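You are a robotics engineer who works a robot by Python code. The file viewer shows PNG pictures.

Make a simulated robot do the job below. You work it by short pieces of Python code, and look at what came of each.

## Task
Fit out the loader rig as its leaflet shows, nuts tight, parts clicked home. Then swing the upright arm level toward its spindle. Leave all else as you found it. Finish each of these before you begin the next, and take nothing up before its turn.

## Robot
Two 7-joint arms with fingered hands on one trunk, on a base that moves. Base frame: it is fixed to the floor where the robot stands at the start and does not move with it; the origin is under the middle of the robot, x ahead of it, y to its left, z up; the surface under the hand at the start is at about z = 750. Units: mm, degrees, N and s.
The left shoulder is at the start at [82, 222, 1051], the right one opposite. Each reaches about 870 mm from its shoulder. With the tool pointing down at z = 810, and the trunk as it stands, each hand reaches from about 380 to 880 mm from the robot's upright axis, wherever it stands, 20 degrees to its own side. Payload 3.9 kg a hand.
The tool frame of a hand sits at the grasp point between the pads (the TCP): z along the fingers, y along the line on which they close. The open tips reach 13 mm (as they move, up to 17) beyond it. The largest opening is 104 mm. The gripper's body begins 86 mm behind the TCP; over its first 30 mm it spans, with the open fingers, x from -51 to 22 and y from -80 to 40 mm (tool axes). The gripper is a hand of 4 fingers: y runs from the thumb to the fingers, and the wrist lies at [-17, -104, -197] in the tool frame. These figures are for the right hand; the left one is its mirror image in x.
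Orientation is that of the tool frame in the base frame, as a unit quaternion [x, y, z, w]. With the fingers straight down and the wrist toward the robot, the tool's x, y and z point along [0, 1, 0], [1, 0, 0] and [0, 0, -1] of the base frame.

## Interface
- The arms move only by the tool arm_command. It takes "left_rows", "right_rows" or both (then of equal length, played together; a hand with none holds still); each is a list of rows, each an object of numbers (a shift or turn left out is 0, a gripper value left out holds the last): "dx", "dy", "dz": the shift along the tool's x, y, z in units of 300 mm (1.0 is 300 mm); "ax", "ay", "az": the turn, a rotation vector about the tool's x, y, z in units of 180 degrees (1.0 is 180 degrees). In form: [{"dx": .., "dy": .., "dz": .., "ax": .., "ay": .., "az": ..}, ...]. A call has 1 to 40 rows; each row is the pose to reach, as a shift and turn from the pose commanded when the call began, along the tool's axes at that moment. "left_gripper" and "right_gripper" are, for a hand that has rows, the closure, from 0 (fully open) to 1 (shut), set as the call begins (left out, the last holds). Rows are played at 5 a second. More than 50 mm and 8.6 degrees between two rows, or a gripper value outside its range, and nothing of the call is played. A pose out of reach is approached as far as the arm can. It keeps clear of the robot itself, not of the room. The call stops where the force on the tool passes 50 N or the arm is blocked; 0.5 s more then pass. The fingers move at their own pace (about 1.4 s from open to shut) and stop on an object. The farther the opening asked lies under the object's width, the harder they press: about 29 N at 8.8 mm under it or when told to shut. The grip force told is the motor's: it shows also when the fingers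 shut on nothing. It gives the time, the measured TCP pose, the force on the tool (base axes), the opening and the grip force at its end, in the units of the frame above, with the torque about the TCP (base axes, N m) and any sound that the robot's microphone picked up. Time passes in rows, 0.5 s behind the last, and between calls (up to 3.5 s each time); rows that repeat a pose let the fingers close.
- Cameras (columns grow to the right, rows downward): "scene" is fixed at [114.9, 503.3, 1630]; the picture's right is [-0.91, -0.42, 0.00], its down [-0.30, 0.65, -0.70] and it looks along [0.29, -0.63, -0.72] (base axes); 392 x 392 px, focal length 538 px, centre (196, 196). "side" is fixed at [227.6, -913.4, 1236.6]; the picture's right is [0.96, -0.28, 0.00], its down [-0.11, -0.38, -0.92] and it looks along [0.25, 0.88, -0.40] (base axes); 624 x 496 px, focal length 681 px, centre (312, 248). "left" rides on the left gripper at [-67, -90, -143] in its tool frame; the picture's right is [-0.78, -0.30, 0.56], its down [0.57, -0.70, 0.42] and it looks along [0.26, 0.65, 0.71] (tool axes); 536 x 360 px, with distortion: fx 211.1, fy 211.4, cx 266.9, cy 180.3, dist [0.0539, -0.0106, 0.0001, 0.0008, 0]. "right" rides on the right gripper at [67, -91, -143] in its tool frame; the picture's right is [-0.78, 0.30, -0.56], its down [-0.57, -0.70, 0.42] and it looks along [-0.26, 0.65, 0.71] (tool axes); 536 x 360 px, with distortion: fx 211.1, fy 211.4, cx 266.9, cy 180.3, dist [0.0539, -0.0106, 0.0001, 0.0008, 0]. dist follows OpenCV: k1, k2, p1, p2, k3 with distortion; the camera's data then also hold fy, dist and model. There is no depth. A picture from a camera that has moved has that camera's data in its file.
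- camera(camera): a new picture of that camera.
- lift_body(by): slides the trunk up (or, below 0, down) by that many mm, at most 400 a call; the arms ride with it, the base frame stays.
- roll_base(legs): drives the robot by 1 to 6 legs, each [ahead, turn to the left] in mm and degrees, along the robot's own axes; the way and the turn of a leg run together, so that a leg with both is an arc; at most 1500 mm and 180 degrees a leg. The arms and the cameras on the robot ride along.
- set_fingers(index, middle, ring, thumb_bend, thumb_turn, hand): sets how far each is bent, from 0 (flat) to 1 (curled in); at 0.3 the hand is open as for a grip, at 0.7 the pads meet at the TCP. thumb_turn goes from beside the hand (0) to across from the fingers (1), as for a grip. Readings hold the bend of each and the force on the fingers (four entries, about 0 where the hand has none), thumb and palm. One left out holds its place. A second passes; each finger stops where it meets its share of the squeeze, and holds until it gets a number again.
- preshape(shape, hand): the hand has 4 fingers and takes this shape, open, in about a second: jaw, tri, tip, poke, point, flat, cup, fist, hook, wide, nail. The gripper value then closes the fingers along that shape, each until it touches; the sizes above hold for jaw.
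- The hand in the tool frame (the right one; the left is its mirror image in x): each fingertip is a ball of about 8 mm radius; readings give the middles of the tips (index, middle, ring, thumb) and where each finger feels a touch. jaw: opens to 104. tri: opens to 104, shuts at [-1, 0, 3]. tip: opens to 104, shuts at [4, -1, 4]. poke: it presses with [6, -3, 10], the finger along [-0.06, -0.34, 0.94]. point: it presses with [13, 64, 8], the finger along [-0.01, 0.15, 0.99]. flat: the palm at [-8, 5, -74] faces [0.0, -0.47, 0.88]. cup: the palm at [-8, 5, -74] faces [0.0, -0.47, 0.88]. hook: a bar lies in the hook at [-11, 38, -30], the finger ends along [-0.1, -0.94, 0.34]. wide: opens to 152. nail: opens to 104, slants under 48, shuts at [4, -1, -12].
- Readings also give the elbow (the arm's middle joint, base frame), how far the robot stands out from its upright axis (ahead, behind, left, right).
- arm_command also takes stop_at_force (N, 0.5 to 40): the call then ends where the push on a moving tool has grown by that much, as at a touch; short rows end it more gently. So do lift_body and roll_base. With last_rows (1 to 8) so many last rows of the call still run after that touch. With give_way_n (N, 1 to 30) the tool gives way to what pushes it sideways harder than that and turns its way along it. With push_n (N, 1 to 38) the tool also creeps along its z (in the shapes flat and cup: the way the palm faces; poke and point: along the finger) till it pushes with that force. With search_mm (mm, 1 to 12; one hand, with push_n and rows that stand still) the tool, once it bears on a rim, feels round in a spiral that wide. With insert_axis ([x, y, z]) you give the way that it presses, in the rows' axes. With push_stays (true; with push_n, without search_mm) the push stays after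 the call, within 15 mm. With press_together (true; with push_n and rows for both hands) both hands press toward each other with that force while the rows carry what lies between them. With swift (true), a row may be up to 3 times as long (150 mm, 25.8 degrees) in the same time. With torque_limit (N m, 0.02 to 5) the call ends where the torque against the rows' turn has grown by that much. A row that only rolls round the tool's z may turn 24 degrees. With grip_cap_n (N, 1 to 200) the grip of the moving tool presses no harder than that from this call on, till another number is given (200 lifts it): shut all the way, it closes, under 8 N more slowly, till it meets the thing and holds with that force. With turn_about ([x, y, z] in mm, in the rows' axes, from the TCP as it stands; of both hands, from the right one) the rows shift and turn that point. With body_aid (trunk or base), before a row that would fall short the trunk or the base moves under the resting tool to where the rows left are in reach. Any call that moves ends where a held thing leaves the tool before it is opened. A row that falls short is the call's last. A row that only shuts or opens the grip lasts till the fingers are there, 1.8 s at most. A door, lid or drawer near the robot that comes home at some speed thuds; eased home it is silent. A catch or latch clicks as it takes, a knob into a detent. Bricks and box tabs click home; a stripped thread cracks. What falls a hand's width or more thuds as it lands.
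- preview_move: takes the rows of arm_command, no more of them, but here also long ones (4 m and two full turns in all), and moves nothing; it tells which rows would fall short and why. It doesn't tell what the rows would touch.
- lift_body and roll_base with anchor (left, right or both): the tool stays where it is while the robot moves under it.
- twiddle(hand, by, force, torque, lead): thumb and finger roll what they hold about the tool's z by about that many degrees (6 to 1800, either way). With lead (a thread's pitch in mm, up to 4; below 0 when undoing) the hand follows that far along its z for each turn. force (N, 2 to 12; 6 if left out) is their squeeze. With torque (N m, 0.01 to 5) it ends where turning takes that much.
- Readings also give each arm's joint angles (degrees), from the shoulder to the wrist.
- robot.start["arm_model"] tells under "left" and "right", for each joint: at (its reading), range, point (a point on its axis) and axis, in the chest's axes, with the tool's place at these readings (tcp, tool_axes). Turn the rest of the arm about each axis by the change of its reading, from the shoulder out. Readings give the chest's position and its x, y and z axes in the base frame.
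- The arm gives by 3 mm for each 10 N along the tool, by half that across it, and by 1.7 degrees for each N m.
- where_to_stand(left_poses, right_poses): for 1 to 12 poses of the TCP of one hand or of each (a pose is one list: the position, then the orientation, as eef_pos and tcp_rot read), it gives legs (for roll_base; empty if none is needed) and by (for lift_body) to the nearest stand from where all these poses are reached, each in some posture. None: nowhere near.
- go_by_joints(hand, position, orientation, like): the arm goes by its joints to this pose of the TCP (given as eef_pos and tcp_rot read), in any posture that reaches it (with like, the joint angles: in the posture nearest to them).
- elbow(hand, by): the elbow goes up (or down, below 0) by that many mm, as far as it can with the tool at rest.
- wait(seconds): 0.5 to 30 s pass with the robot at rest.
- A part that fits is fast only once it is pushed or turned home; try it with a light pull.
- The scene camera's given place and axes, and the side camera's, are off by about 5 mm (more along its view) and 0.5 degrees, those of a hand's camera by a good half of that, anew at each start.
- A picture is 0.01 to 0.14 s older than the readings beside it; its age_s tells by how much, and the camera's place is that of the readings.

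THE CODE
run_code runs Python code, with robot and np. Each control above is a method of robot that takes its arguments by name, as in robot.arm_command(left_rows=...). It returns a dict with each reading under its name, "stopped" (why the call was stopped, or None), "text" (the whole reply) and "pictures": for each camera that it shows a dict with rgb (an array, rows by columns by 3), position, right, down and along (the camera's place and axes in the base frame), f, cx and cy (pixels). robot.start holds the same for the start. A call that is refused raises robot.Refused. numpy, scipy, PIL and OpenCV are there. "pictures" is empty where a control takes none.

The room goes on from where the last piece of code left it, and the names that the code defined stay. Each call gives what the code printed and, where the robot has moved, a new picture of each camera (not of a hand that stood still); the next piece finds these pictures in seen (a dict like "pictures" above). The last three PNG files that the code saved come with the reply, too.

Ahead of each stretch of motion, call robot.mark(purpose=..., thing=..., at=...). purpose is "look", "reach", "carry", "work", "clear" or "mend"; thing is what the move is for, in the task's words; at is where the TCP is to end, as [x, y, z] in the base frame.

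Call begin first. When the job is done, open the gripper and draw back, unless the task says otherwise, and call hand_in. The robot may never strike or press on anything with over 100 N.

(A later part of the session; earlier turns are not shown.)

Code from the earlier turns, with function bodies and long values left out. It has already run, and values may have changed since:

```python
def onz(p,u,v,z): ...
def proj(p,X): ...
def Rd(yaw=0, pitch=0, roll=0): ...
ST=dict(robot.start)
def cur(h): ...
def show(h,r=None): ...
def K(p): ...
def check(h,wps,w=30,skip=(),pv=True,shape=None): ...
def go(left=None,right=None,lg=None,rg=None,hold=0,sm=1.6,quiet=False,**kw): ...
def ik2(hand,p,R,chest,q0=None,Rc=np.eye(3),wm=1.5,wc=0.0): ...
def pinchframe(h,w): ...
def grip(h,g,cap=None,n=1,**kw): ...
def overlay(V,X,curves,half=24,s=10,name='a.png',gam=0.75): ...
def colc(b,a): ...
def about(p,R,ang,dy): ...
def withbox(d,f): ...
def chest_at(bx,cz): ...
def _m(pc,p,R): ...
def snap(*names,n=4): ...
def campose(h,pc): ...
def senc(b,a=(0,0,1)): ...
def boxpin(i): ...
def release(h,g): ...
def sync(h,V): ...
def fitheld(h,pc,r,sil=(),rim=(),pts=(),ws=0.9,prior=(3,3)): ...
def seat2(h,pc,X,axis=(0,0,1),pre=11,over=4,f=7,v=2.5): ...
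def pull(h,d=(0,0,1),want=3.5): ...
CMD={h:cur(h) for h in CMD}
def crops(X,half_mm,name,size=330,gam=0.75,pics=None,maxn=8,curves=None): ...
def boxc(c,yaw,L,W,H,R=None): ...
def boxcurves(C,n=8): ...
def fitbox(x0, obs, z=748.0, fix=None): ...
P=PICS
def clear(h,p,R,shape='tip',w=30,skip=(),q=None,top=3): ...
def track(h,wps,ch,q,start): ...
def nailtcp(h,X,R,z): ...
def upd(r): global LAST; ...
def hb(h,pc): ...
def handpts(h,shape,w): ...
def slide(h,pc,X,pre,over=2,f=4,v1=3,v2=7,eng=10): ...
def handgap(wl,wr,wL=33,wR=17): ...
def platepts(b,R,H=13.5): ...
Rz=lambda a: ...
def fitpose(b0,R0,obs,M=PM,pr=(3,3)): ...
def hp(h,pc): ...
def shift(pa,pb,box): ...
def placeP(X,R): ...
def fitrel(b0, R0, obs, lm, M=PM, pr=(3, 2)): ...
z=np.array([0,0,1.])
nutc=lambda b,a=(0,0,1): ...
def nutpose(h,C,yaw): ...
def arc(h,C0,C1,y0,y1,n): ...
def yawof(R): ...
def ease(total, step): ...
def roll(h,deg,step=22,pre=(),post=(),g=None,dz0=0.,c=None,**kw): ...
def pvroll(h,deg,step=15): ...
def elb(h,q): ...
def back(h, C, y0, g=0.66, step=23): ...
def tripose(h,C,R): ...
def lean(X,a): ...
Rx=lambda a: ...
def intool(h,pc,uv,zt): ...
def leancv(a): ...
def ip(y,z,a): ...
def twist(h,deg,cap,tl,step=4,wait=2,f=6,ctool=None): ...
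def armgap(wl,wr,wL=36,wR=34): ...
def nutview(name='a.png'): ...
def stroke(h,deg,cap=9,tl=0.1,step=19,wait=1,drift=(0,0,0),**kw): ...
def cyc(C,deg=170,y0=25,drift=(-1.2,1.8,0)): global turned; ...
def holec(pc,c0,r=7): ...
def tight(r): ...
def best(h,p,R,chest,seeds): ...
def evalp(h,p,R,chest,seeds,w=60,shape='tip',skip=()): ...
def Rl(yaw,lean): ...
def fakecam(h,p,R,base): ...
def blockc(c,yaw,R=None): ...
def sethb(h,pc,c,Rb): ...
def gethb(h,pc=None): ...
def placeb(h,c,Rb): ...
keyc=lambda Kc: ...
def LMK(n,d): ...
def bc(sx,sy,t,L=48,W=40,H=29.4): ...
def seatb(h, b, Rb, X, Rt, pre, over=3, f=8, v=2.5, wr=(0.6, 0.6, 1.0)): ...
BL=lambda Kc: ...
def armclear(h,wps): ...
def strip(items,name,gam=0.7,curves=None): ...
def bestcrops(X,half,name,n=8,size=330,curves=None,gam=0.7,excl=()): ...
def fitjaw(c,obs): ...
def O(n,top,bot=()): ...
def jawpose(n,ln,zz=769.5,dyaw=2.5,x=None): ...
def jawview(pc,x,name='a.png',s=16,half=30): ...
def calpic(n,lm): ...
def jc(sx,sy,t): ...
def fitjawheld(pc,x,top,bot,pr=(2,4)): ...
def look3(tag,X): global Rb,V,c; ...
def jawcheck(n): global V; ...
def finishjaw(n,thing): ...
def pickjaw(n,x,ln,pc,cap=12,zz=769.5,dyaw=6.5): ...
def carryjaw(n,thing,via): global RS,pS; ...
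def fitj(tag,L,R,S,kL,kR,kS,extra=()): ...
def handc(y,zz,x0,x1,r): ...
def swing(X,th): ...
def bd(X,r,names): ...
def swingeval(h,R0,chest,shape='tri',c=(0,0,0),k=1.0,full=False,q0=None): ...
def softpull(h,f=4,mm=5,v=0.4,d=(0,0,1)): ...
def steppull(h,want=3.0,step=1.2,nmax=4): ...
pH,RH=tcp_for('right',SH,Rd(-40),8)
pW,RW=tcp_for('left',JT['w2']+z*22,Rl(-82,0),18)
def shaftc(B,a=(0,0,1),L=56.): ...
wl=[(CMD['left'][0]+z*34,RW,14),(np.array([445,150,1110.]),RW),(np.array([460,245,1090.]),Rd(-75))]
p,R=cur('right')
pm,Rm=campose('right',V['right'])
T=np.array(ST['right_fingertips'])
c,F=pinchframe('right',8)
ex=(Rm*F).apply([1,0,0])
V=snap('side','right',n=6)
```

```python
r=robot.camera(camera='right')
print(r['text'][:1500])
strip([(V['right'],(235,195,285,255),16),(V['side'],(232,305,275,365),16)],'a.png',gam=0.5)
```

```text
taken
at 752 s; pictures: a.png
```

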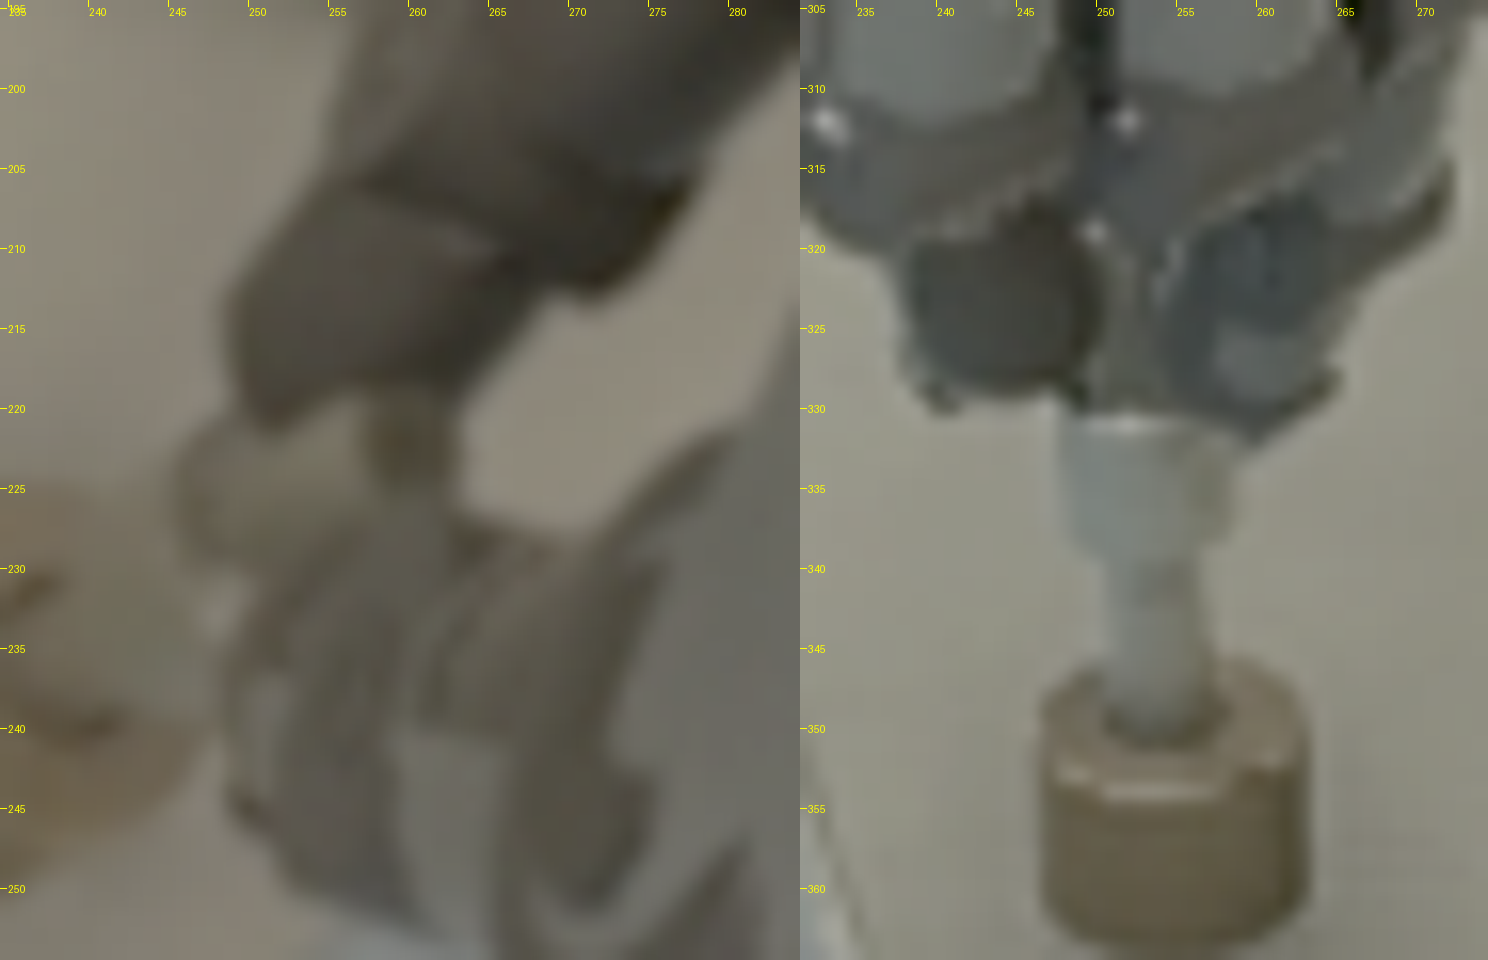

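```python
P['R51']=V['right']
robot.mark(purpose='mend',thing='shaft (centre the pinch)',at=[360,-194.2,819.5])
pc,Rc=CMD['right'];print(pc)
grip('right',0.85)
r=go(right=[(pc+np.array([2.3,1.0,-0.8]),Rc)],sm=1.0)
V=snap('side','right',n=6)
strip([(V['right'],(235,195,285,255),16),(V['side'],(232,305,275,365),16)],'a.png',gam=0.5)
print(ST['right_fingertips'],ST['right_gripper_width'])
pm,Rm=campose('right',V['right']);T=np.array(ST['right_fingertips']);print(pm,proj(K(V['right']),Rm.apply(T)+pm).round(1))
```

```text
[ 357.63153218 -194.89780739  820.04640605]
right p [ 357.7 -195.3  821. ] z [ 0.048 -0.034 -0.998] y [ 0.547 -0.835  0.054] F [0.2, 0.4, 0.2] M [-0.02, 0.01, 0.01] w 14.8 gf 0.1 stopped None
   tips [[8.6, 14.2, 5.3], [-11.5, -4.3, -46.0], [-30.2, -6.6, -53.7], [0.2, -16.7, 2.9]] ff [0.1, 0.1, 0.0, 0.1, 0.0, 0.1]
  > right joints allow a turn about the tool's z of: [250.0, -80.0]
right p [ 360.3 -193.1  818.4] z [ 0.048 -0.034 -0.998] y [ 0.547 -0.835  0.054] F [-0.4, 0.4, -0.8] M [0.01, 0.01, 0.02] w 14.8 gf 0.2 stopped None
   err [ 0.4  0.8 -0.8] [ 0.17 -0.12 -0.1 ] q [99.5, 60.3, -108.7, 113.8, -114.6, 85.3, -45.6]
  > right joints allow a turn about the tool's z of: [250.0, -80.0]
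[[8.6, 14.2, 5.3], [-11.1, -3.2, -45.6], [-30.2, -6.6, -53.7], [0.2, -16.7, 2.9]] 14.8
[ 358.55268082 -193.23554924  818.28247966] [[259.3 207. ]
 [313.5 218.1]
 [342.3 234. ]
 [256.7 242.6]]
at 754 s; pictures: scene, right, side, a.png
```

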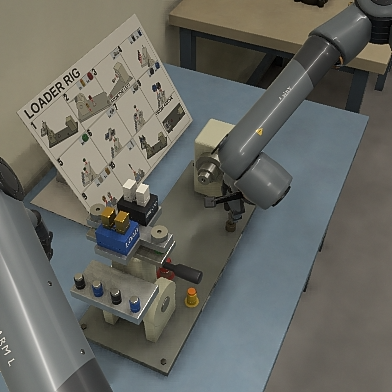

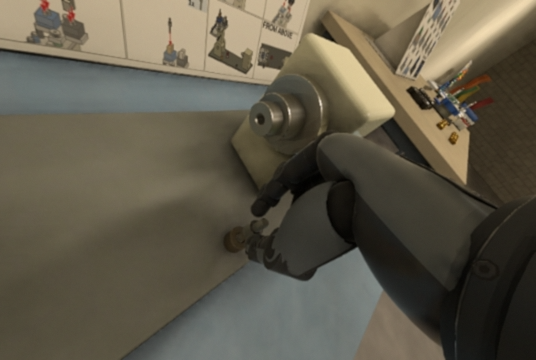

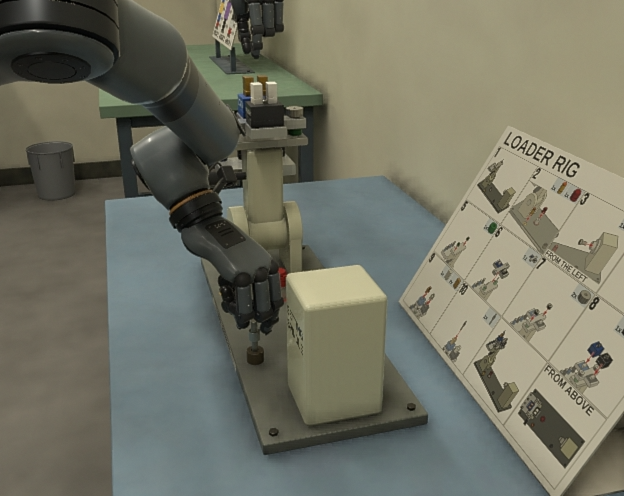

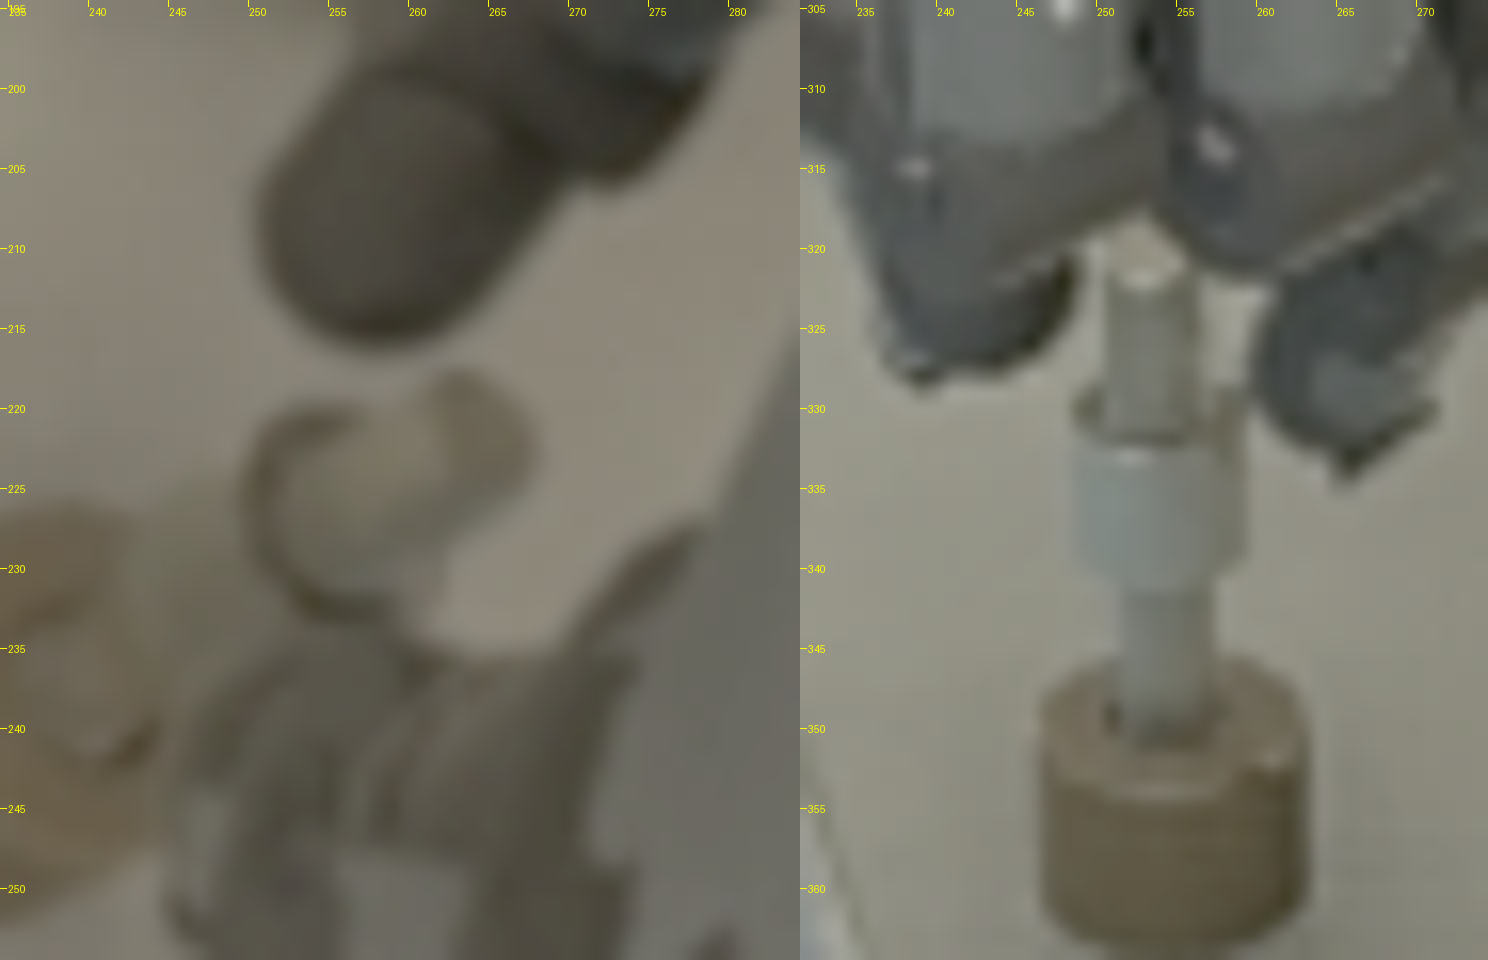

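```python
a_=np.array([6.9,7.9,4.2]);b_=np.array([-0.4,-10.1,2.5]);m_=(a_+b_)/2;y_=(a_-b_)/np.linalg.norm(a_-b_);x_=np.cross(y_,[0,0,1]);x_/=np.linalg.norm(x_)
for uv,zz in (((264,222.3),821),((256.3,226.5),808)):
    X=onz(K(V['right']),*uv,zz);t=Rm.inv().apply(X-pm);print(X.round(1),'tool',t.round(1),'px,py',((t-m_)@x_).round(1),((t-m_)@y_).round(1))
pm1,Rm1=campose('right',P['R51'])
X=onz(K(P['R51']),259.8,221.5,822);t=Rm1.inv().apply(X-pm1);print('held before',X.round(1),t.round(1),((t-m_)@x_).round(1),((t-m_)@y_).round(1))
```

```text
[ 360.2 -190.6  821. ] tool [ 2.9 -1.1 -2.7] px,py -0.3 -0.7
[ 360.6 -191.6  808. ] tool [ 2.4 -0.8 10.3] px,py -0.9 0.6
held before [ 360.7 -188.2  822. ] [ 6.6 -2.6 -2.6] 3.7 -0.7
at 754 s; pictures: none, as the robot has not moved
```

```python
robot.mark(purpose='reach',thing='shaft',at=[360,-193.6,819])
r=grip('right',1.0,cap=14,n=3)
print(ST.get('right_mean force'),ST.get('right_touch'))
V=snap('side','right',n=6)
strip([(V['right'],(235,195,285,255),16),(V['side'],(232,305,275,365),16)],'a.png',gam=0.5)
```

```text
right p [ 360.8 -192.7  818.6] z [ 0.048 -0.034 -0.998] y [ 0.549 -0.834  0.054] F [1.8, 0.7, 0.0] M [-0.04, -0.08, -0.03] w 2.8 gf 12.5 stopped None
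   tips [[6.3, 3.3, 2.3], [-10.8, -3.4, -56.3], [-29.2, -6.0, -63.1], [0.0, -9.5, 2.3]] ff [6.5, 0.1, 0.0, 0.0, 5.7, 0.0]
  > right joints allow a turn about the tool's z of: [250.0, -80.0]
[0.54, 0.42, 0.65] [[2.7, 4.2, 9.9], None, None, [-2.5, -2.1, 2.6]]
at 756 s; pictures: scene, right, side, a.png
```

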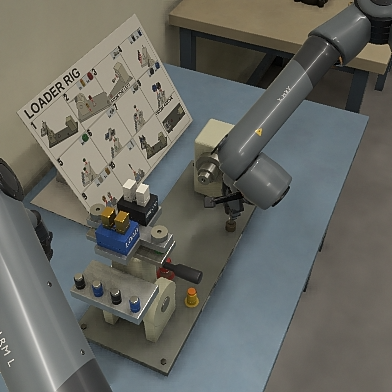

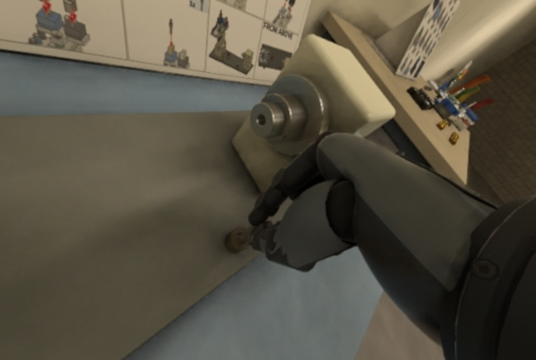

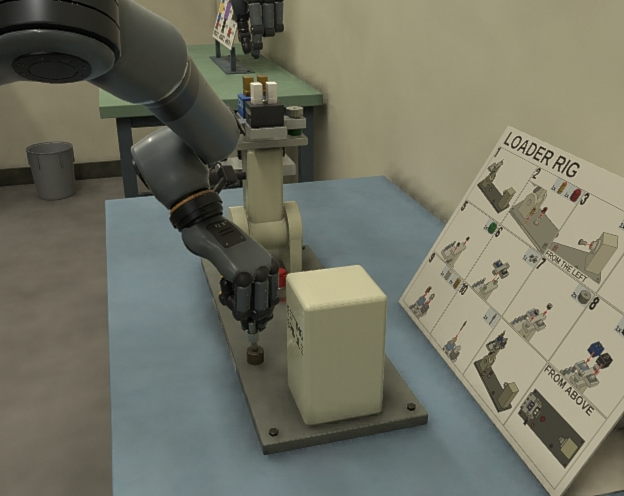

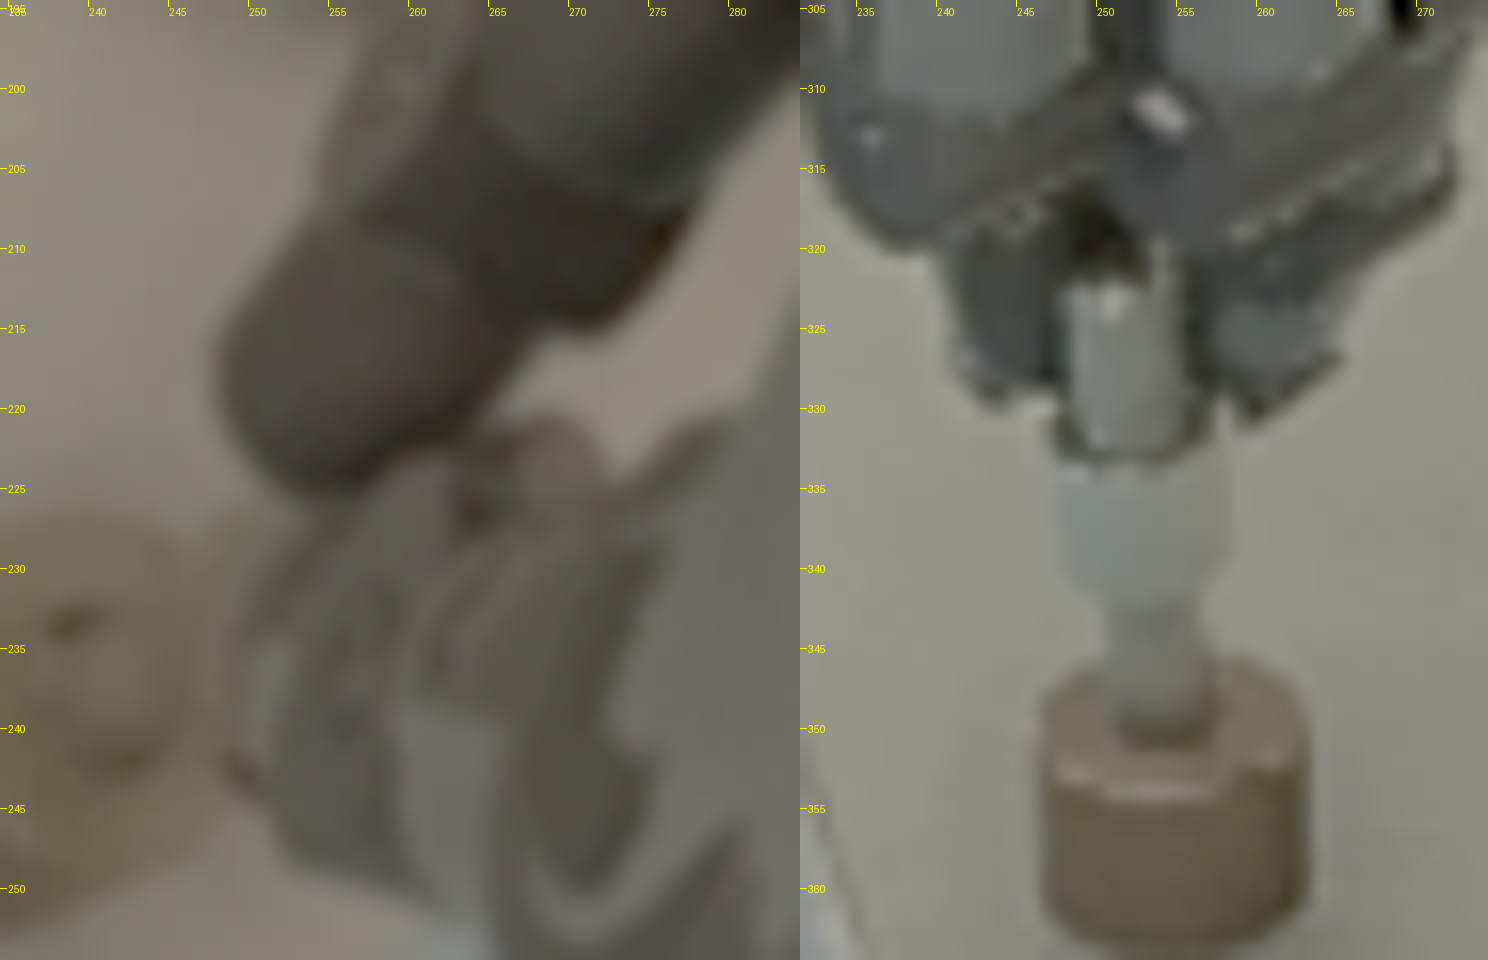

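```python
ch=ST['chest position'];q0=ST['right_joint angles'];SC=np.array([360.4,-192.6,803.3])
print(CMD['right'][0],yawof(CMD['right'][1]))
for yw in (-100,-90,-80,-70,-57,-45,-30,-15,0,10):
    p,R=tripose('right',SC,Rd(yw));q,e,m=ik2('right',p,R,ch,q0)
    c1=clear('right',p,R,'tri',30,('shaft','holder'),q,2)
    c2=clear('right',p+z*32,R,'tri',104,(),q,1)
    p2,R2=tripose('right',(430.2,96.8,1077.5),Rd(yw));q2,e2,m2=ik2('right',p2,R2,ch,q0)
    c3=clear('right',p2,R2,'tri',14,('Jb1','Jb2'),q2,1)
    print(yw,'pick',round(m),round(e),c1,'open',c2,'| place',round(m2),round(e2),q2.round(),c3)
```

```text
[ 360.07891931 -193.57868443  818.90784363] -56.7204215973851
-100 pick 20 0 [(18.5, 'head', [13, 38, -42]), (21.1, 'flange', [13, 38, -42])] open [(10.7, 'head', [13, 55, -42])] | place 0 17 [ 132.   -3. -147.   26.  -26.  115.  -52.] [(22.5, 'LOADk', [-11, 15, 4])]
-90 pick 22 0 [(15.3, 'flange', [13, 38, -42]), (16.7, 'head', [13, 38, -42])] open [(2.8, 'head', [13, 55, -42])] | place 0 5 [ 131.   -5. -147.   22.  -30.  115.  -62.] [(22.8, 'LOADk', [7, 15, 4])]
-80 pick 24 0 [(11.4, 'flange', [13, 38, -42]), (17.9, 'head', [13, 38, -42])] open [(-0.2, 'head', [7, 60, 4])] | place 0 0 [ 127.    1. -114.   27.  -64.  115.  -64.] [(22.5, 'LOADk', [7, 15, 4])]
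-70 pick 27 0 [(10.8, 'flange', [13, 38, -42]), (13.2, 'nose', [13, 38, -42])] open [(-4.8, 'flange', [13, 55, -42])] | place 1 0 [123.   8. -94.  37. -85. 114. -67.] [(22.2, 'LOADk', [7, 15, 4])]
-57 pick 32 0 [(7.2, 'nose', [13, 38, -42]), (13.8, 'collet', [13, 38, -42])] open [(-5.0, 'flange', [7, 60, 4])] | place 7 0 [123.  14. -93.  49. -87. 108. -73.] [(22.1, 'LOADk', [7, 15, 4])]
-45 pick 28 0 [(6.7, 'nose', [13, 38, -42]), (9.3, 'collet', [13, 38, -42])] open [(-9.3, 'nose', [13, 55, -42])] | place 13 0 [123.  20. -91.  57. -89. 102. -79.] [(22.2, 'LOADk', [7, 15, 4])]
-30 pick 24 0 [(7.9, 'collet', [13, 38, -42]), (11.5, 'nose', [-12, 38, -42])] open [(-7.1, 'collet', [10, 58, -19])] | place 21 0 [122.  26. -88.  66. -92.  94. -88.] [(22.3, 'LOADk', [7, 15, 4])]
-15 pick 21 0 [(7.0, 'flange', [-38, 31, -38]), (7.2, 'nose', [-12, 38, -42])] open [(-6.5, 'nose', [-12, 55, -42])] | place 28 0 [120.  31. -86.  73. -94.  87. -99.] [(22.2, 'LOADk', [7, 15, 4])]
0 pick 21 0 [(3.7, 'flange', [-38, 31, -38]), (8.1, 'nose', [-38, 31, -38])] open [(-4.8, 'collet', [-12, 55, -42])] | place 36 0 [ 117.   36.  -83.   78.  -94.   79. -112.] [(22.1, 'LOADk', [7, 15, 4])]
10 pick 22 0 [(2.2, 'nose', [-38, 31, -38]), (8.2, 'flange', [-38, 29, -50])] open [(2.2, 'nose', [-38, 31, -38])] | place 41 0 [ 114.   39.  -81.   80.  -93.   74. -121.] [(22.1, 'LOADk', [7, 15, 4])]
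at 756 s; pictures: none, as the robot has not moved
```

```python
CS=np.array([-2.0,1.1,3.6]);RS=Rd(-72);pS=SC-RS.apply(CS);print(pS)
pc,Rc=CMD['right']
pO=pS+np.array([-10,24,36.])
q,e,m=ik2('right',pO,RS,ch,q0);print(clear('right',pO,RS,'tri',104,(),q,3),m)
w1=[(pc+z*19,Rc,12),(pO,RS,20)]
check('right',w1,w=24,skip=('shaft','holder'))
robot.mark(purpose='mend',thing='shaft (grip anew on its collar)',at=pO.round(1).tolist())
grip('right',0.78)
r=go(right=w1,sm=1.2)
r=upd(robot.preshape(shape='tri',hand='right'));show('right');print(ST['right_fingertips'])
V=snap('side','right',n=6)
overlay({k:V[k] for k in('side','right')},np.array([360.4,-192.6,800]),shaftc((360.4,-192.6,765)),half=26,s=12)
```

```text
[ 361.96219434 -190.93580384  806.9       ]
[(19.8, 'nose', [13, 55, -42]), (20.7, 'flange', [7, 60, 4]), (22.1, 'shaft', [7, 60, 4])] 23.317464079272483
right 6 rows; q end [ 104.   55. -109.  107. -100.   90.  -37.] err 0.0 min margin 25 [(11.6, 'nose', 0, [13, 37, -42]), (17.5, 'flange', 0, [13, 37, -42]), (17.7, 'collet', 0, [13, 37, -42])]
every row is in reach
right fingertips at the last pose, as now bent (base frame): [[360.0, -169.0, 839.0], [340.0, -167.0, 898.0], [321.0, -170.0, 906.0], [349.0, -159.0, 840.0]]
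right p [ 360.1 -193.3  818.3] z [ 0.048 -0.034 -0.998] y [ 0.547 -0.835  0.054] F [-0.5, 0.7, 0.0] M [-0.03, -0.03, -0.02] w 23.1 gf 0.1 stopped None
   tips [[8.5, 18.6, 3.7], [-11.0, -3.3, -45.5], [-29.6, -7.1, -54.9], [-0.1, -20.3, 3.2]] ff [0.1, 0.0, 0.1, 0.1, 0.1, 0.1]
  > right joints allow a turn about the tool's z of: [250.0, -80.0]
right p [ 351.7 -166.9  843. ] z [-0.005 -0.009 -1.   ] y [ 0.312 -0.95   0.007] F [0.2, 0.4, -0.8] M [0.01, -0.02, -0.02] w 23.6 gf 0.1 stopped None
   err [-0.3  0.   0.1] [-0.51  0.27  0.19] q [99.5, 55.6, -103.8, 107.2, -102.1, 93.6, -38.1]
  > right joints allow a turn about the tool's z of: [240.0, -100.0]
right p [ 351.4 -167.6  841.9] z [-0.003 -0.007 -1.   ] y [ 0.312 -0.95   0.005] F [-0.8, -0.2, -0.2] M [-0.01, -0.02, -0.02] w 89.2 gf 0.0 stopped None
[[11.2, 57.8, 2.8], [-11.0, 53.6, 3.8], [-29.8, -7.3, -54.1], [-0.1, -58.7, 1.8]]
at 766 s; pictures: scene, right, side, a.png
```

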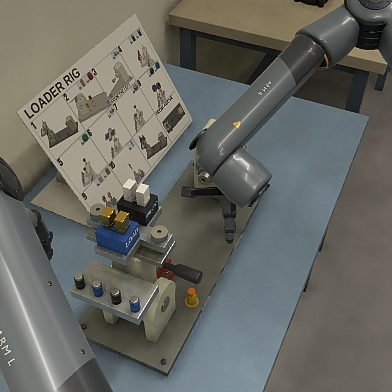

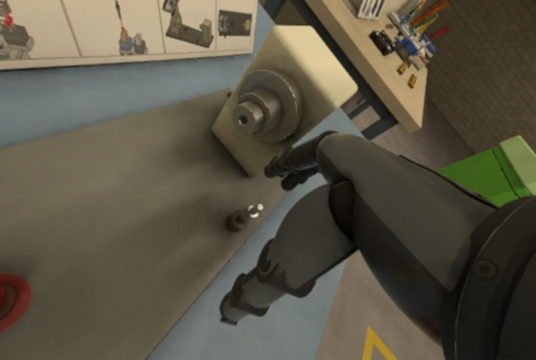

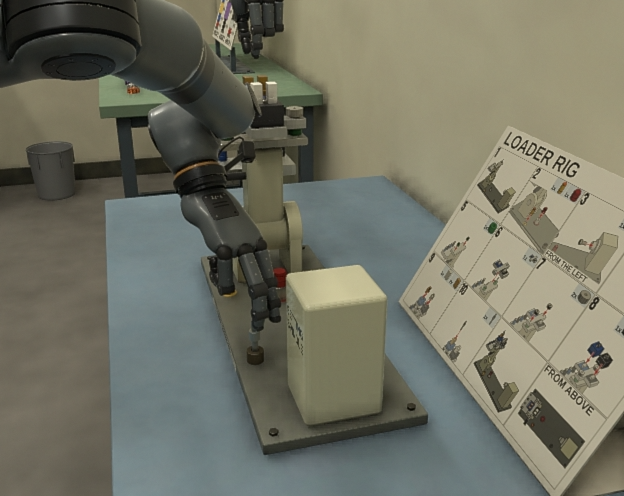

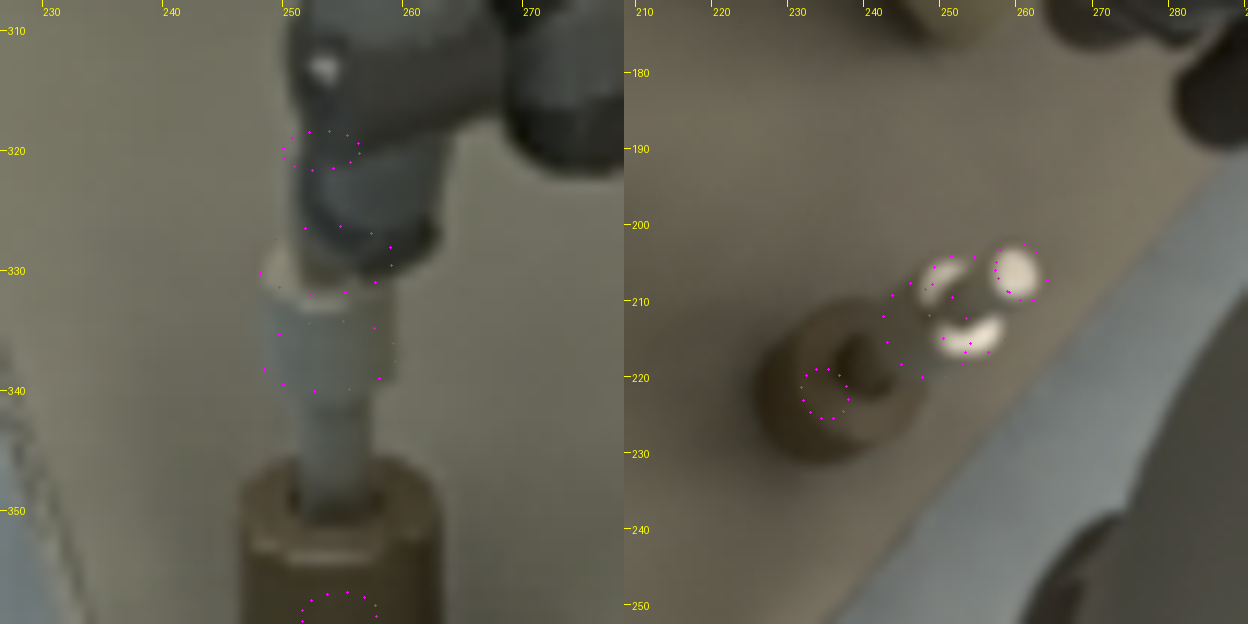

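```python
SC=np.array([360.5,-192.3,802.4]);pS=SC-RS.apply(CS)
w1=[(pS+np.array([-4,10,36.]),RS,5),(pS+z*30,RS,7),(pS,RS,9)]
check('right',w1,w=30,skip=('holder',),pv=False)
robot.mark(purpose='reach',thing='shaft',at=pS.round(1).tolist())
r=go(right=w1,rg=0.71,sm=1.2,stop_at_force=5)
V=snap('side','right',n=6)
strip([(V['right'],(225,185,295,265),12),(V['side'],(228,305,280,375),14)],'a.png',gam=0.5)
print(ST['right_fingertips'],ST['right_gripper_width'],ST['right_finger forces'])
pm,Rm=campose('right',V['right']);T=np.array(ST['right_fingertips']);print(pm,proj(K(V['right']),Rm.apply(T)+pm).round(1))
p,R=cur('right');print((p+R.apply(T)).round(1),proj(K(V['side']),p+R.apply(T)).round(1))
```

```text
right 10 rows; q end [ 100.   55. -111.  105. -104.   86.  -38.] err 0.0 min margin 23 [(6.0, 'shaft', 6, [7, 23, 4]), (12.1, 'flange', 6, [13, 38, -42]), (13.7, 'nose', 6, [13, 38, -42]), (27.2, 'collet', 2, [13, 38, -42])]
right p [ 361.9 -191.3  806.3] z [ 0.003 -0.004 -1.   ] y [ 0.312 -0.95   0.004] F [-0.1, 1.1, -0.3] M [-0.01, -0.01, -0.01] w 30.7 gf 0.1 stopped None
   err [-0.2 -0.7  0.3] [-0.21 -0.15  0.19] q [95.6, 56.3, -106.2, 105.3, -106.7, 89.3, -38.7]
  > right joints allow a turn about the tool's z of: [240.0, -100.0]
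[[9.2, 23.3, 4.5], [-11.1, 22.0, 3.9], [-29.8, -7.3, -54.1], [-0.1, -23.9, 3.3]] 30.7 [0.0, 0.1, 0.0, 0.0, 0.0, 0.1]
[ 362.00351721 -191.12631556  806.35348766] [[262.5 198.5]
 [279.5 211.4]
 [342.2 234.5]
 [253.6 251.3]]
[[ 377.9 -210.6  801.9]
 [ 358.2 -215.7  802.5]
 [ 331.2 -193.5  860.3]
 [ 354.4 -168.6  802.9]] [[270.8 338.7]
 [255.9 342.8]
 [228.4 295.2]
 [245.3 324.1]]
at 769 s; pictures: scene, right, side, a.png
```

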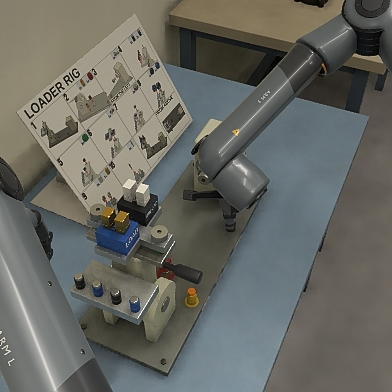

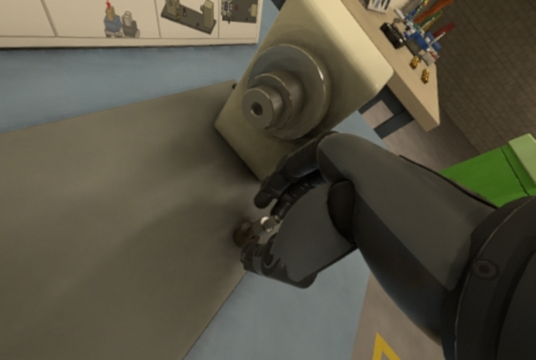

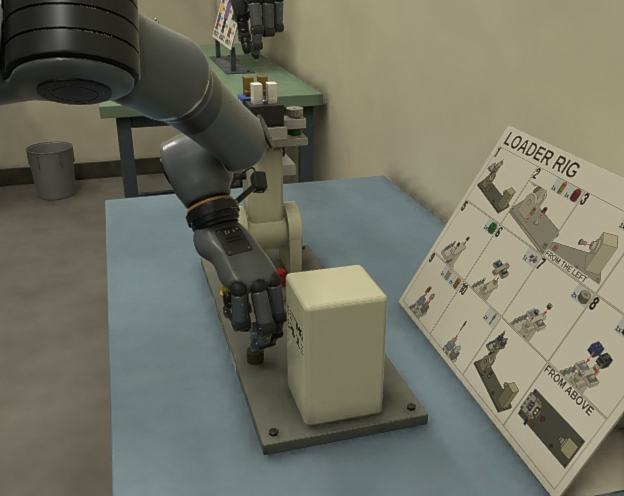

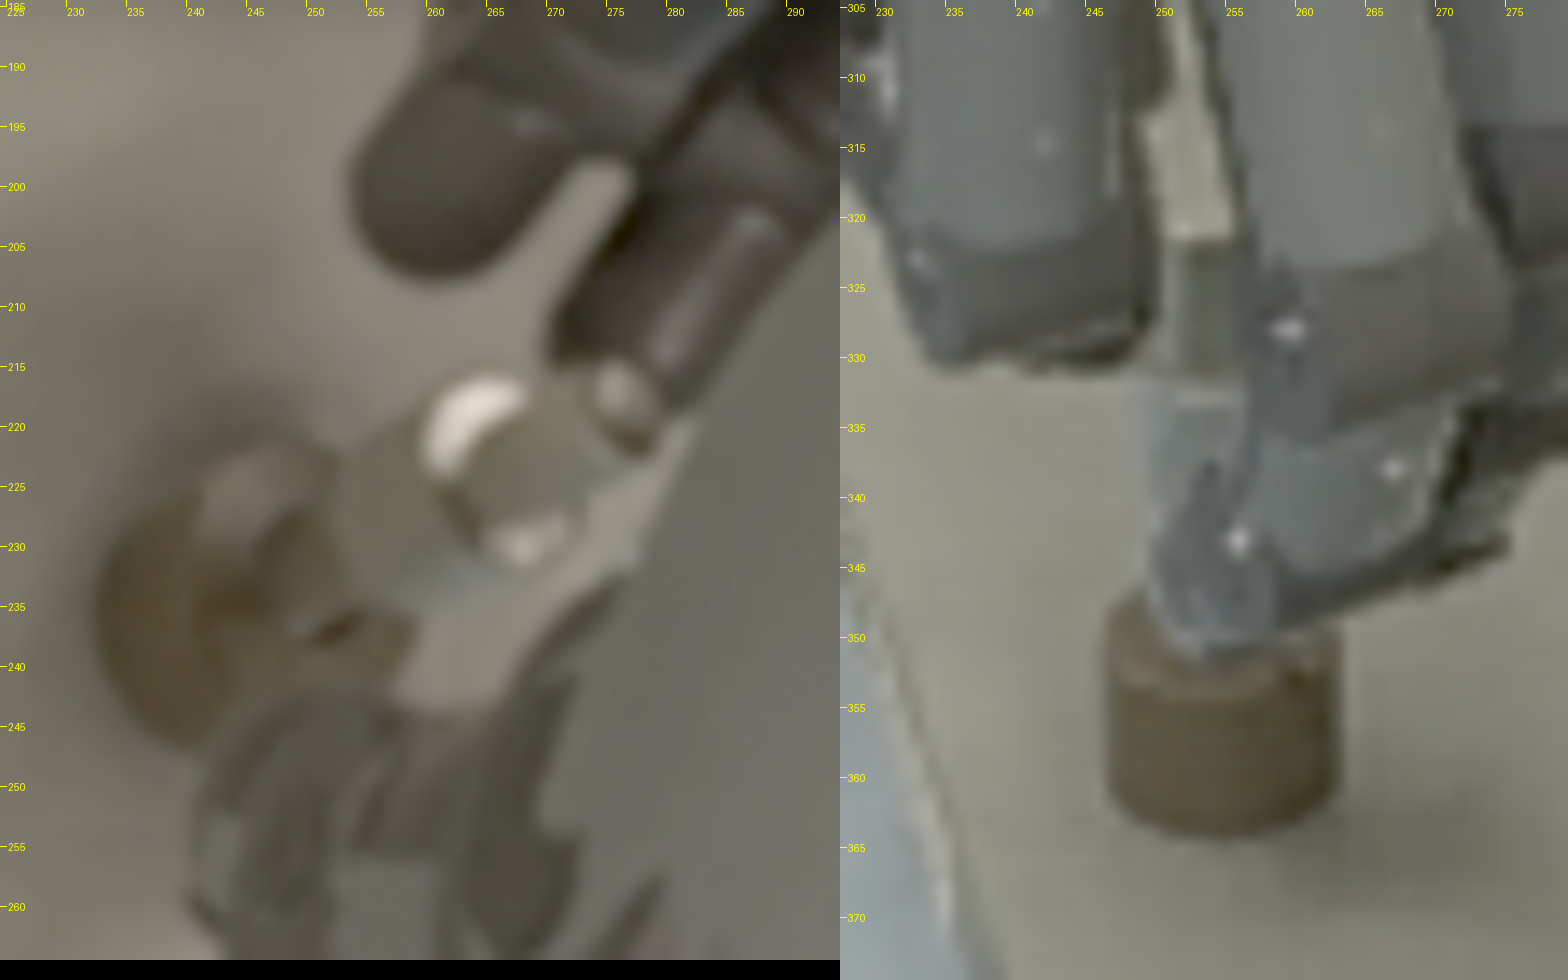

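```python
P['R52']=V['right']
for uv,zz in (((275.6,218.6),820.5),((266.5,223.7),807.3)):
    X=onz(K(V['right']),*uv,zz);t=Rm.inv().apply(X-pm);print(X.round(1),'tool',t.round(1))
```

```text
[ 361.9 -191.6  820.5] tool [ -0.2   0.5 -14.1]
[ 361.6 -191.5  807.3] tool [-0.5  0.2 -0.9]
at 769 s; pictures: none, as the robot has not moved
```

```python
pc,Rc=CMD['right']
r=go(right=[(pc+Rc.apply([0.7,-0.4,0]),Rc)],rg=1.0,grip_cap_n=14,hold=3,sm=1.0)
print(ST['right_fingertips'],ST['right_finger forces'],ST.get('right_mean force'),ST.get('right_touch'))
V=snap('side','right',n=6)
strip([(V['right'],(225,185,295,265),12),(V['side'],(228,305,280,375),14)],'a.png',gam=0.5)
```

```text
right p [ 361.5 -190.8  805.9] z [ 0.003 -0.004 -1.   ] y [ 0.312 -0.95   0.004] F [-0.2, -1.4, 1.0] M [0.01, 0.01, 0.01] w 7.5 gf 9.5 stopped None
   err [-1.  -0.5 -0.2] [-0.13 -0.09  0.11] q [95.6, 56.2, -106.1, 105.3, -106.7, 89.4, -38.5]
  > right joints allow a turn about the tool's z of: [240.0, -100.0]
[[8.0, 10.0, 3.6], [-11.2, 7.0, 4.2], [-31.0, -7.1, -63.0], [1.8, -13.3, 1.5]] [4.7, 4.8, 0.0, 0.1, 7.8, 0.0] [-0.16, -1.17, 0.36] [[4.3, 5.2, 3.7], [-7.8, 3.7, 3.5], None, [-0.1, -6.5, 2.2]]
at 772 s; pictures: scene, right, side, a.png
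```

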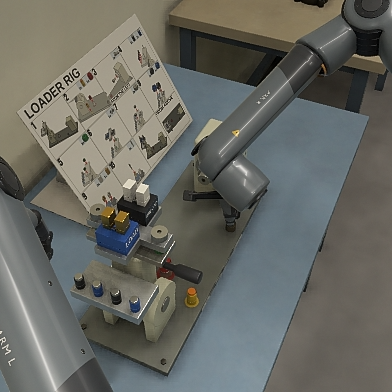

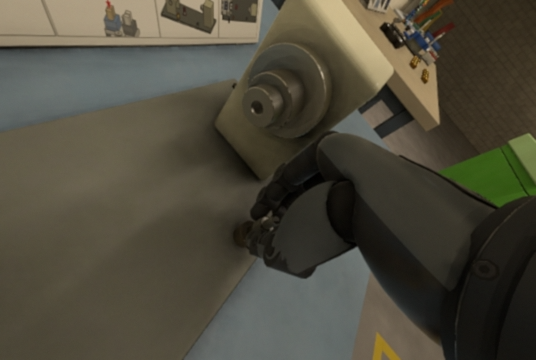

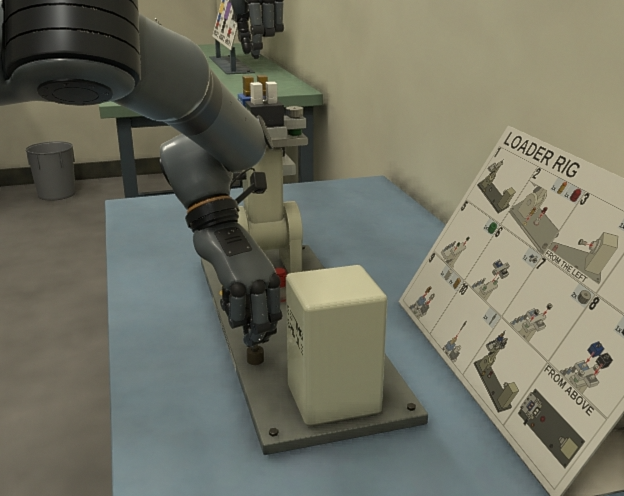

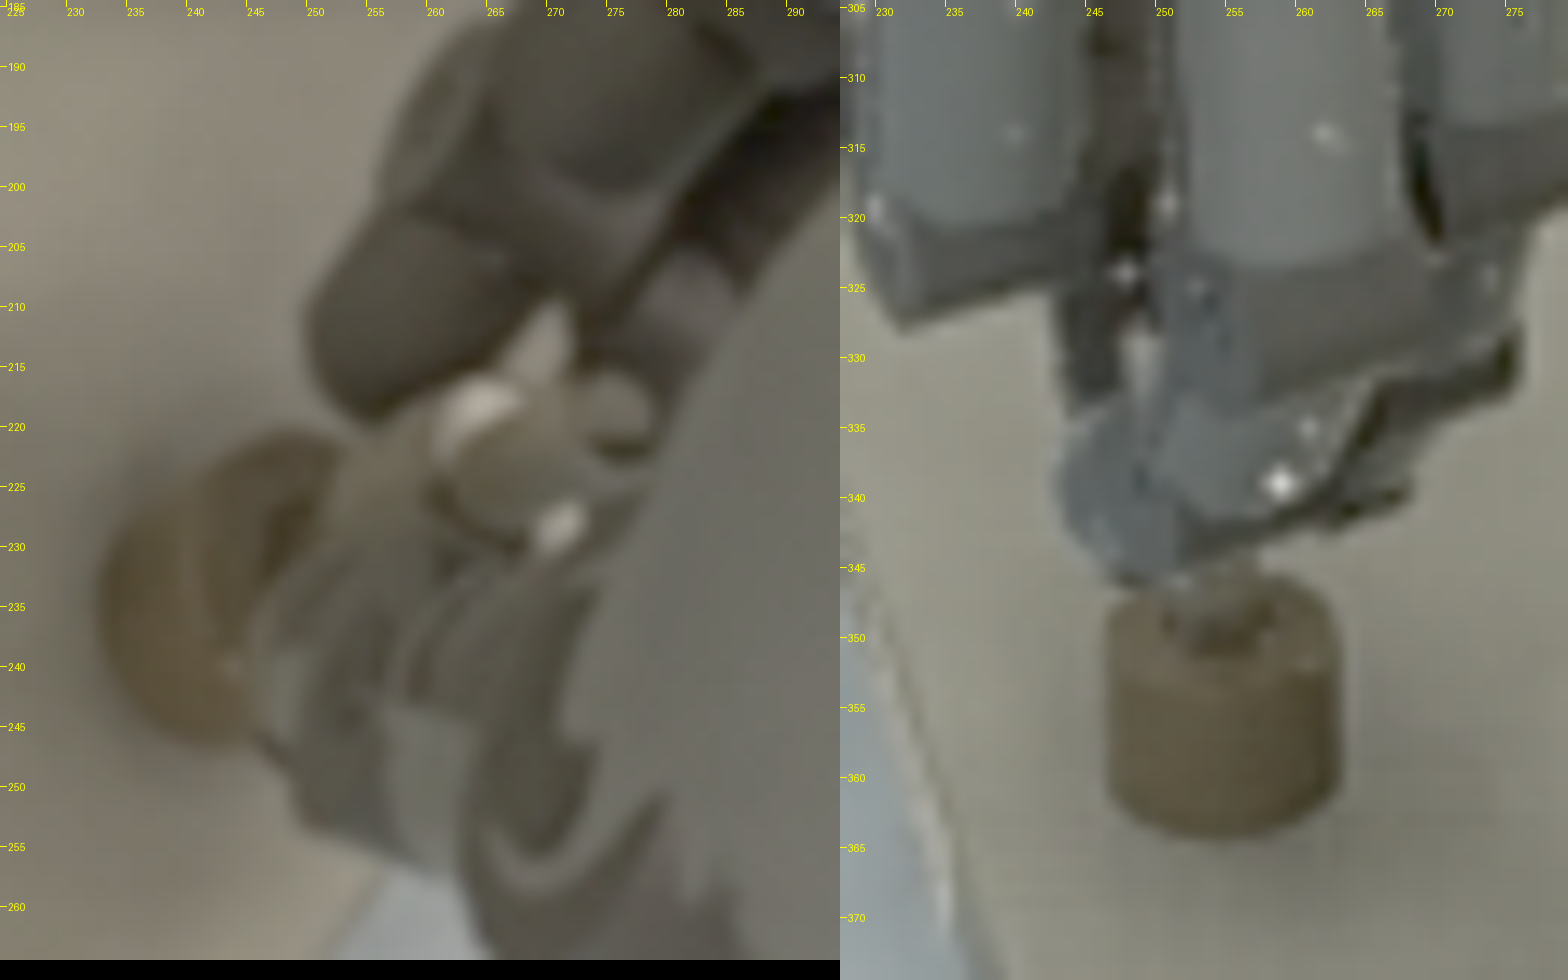

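```python
P['R53']=V['right'];P['S53']=V['side']
robot.mark(purpose='carry',thing='shaft',at=[431,97,1120])
pc,Rc=CMD['right'];pc=pc+np.array([0,-0.3,0])
w1=[(pc+z*26,Rc,6),(pc+np.array([-3,6,42.]),Rc,14)]
check('right',w1,w=8,skip=('holder','shaft'),pv=False)
r=go(right=w1,sm=1.2,stop_at_force=5)
print(ST['right_fingertips'],ST['right_finger forces'],ST.get('right_touch'))
V=snap('side','right','scene',n=8)
strip([(V['right'],(215,185,295,265),11),(V['side'],(228,280,280,370),11)],'a.png',gam=0.5)
```

```text
right 8 rows; q end [ 104.   57. -110.  107. -100.   89.  -40.] err 0.0 min margin 26 [(15.5, 'nose', 0, [13, 33, -42]), (17.0, 'flange', 3, [13, 33, -42]), (22.2, 'collet', 0, [13, 33, -42])]
right p [ 358.6 -184.8  847. ] z [ 0.005 -0.003 -1.   ] y [ 0.312 -0.95   0.005] F [-0.1, -0.2, 0.1] M [-0.02, 0.0, -0.05] w 7.4 gf 10.7 stopped None
   err [-0.5  0.  -1. ] [-0.06 -0.17  0.07] q [99.4, 58.9, -103.8, 107.6, -103.4, 92.9, -40.5]
  > right joints allow a turn about the tool's z of: [240.0, -100.0]
[[8.0, 10.0, 3.6], [-11.2, 7.0, 4.2], [-30.3, -5.5, -65.2], [1.8, -13.3, 1.5]] [4.5, 4.3, 0.0, 0.0, 8.0, 0.0] [[3.7, 5.2, 3.3], [-6.0, 3.2, 4.9], None, [-0.4, -7.1, 2.9]]
at 774 s; pictures: scene, right, side, a.png
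```

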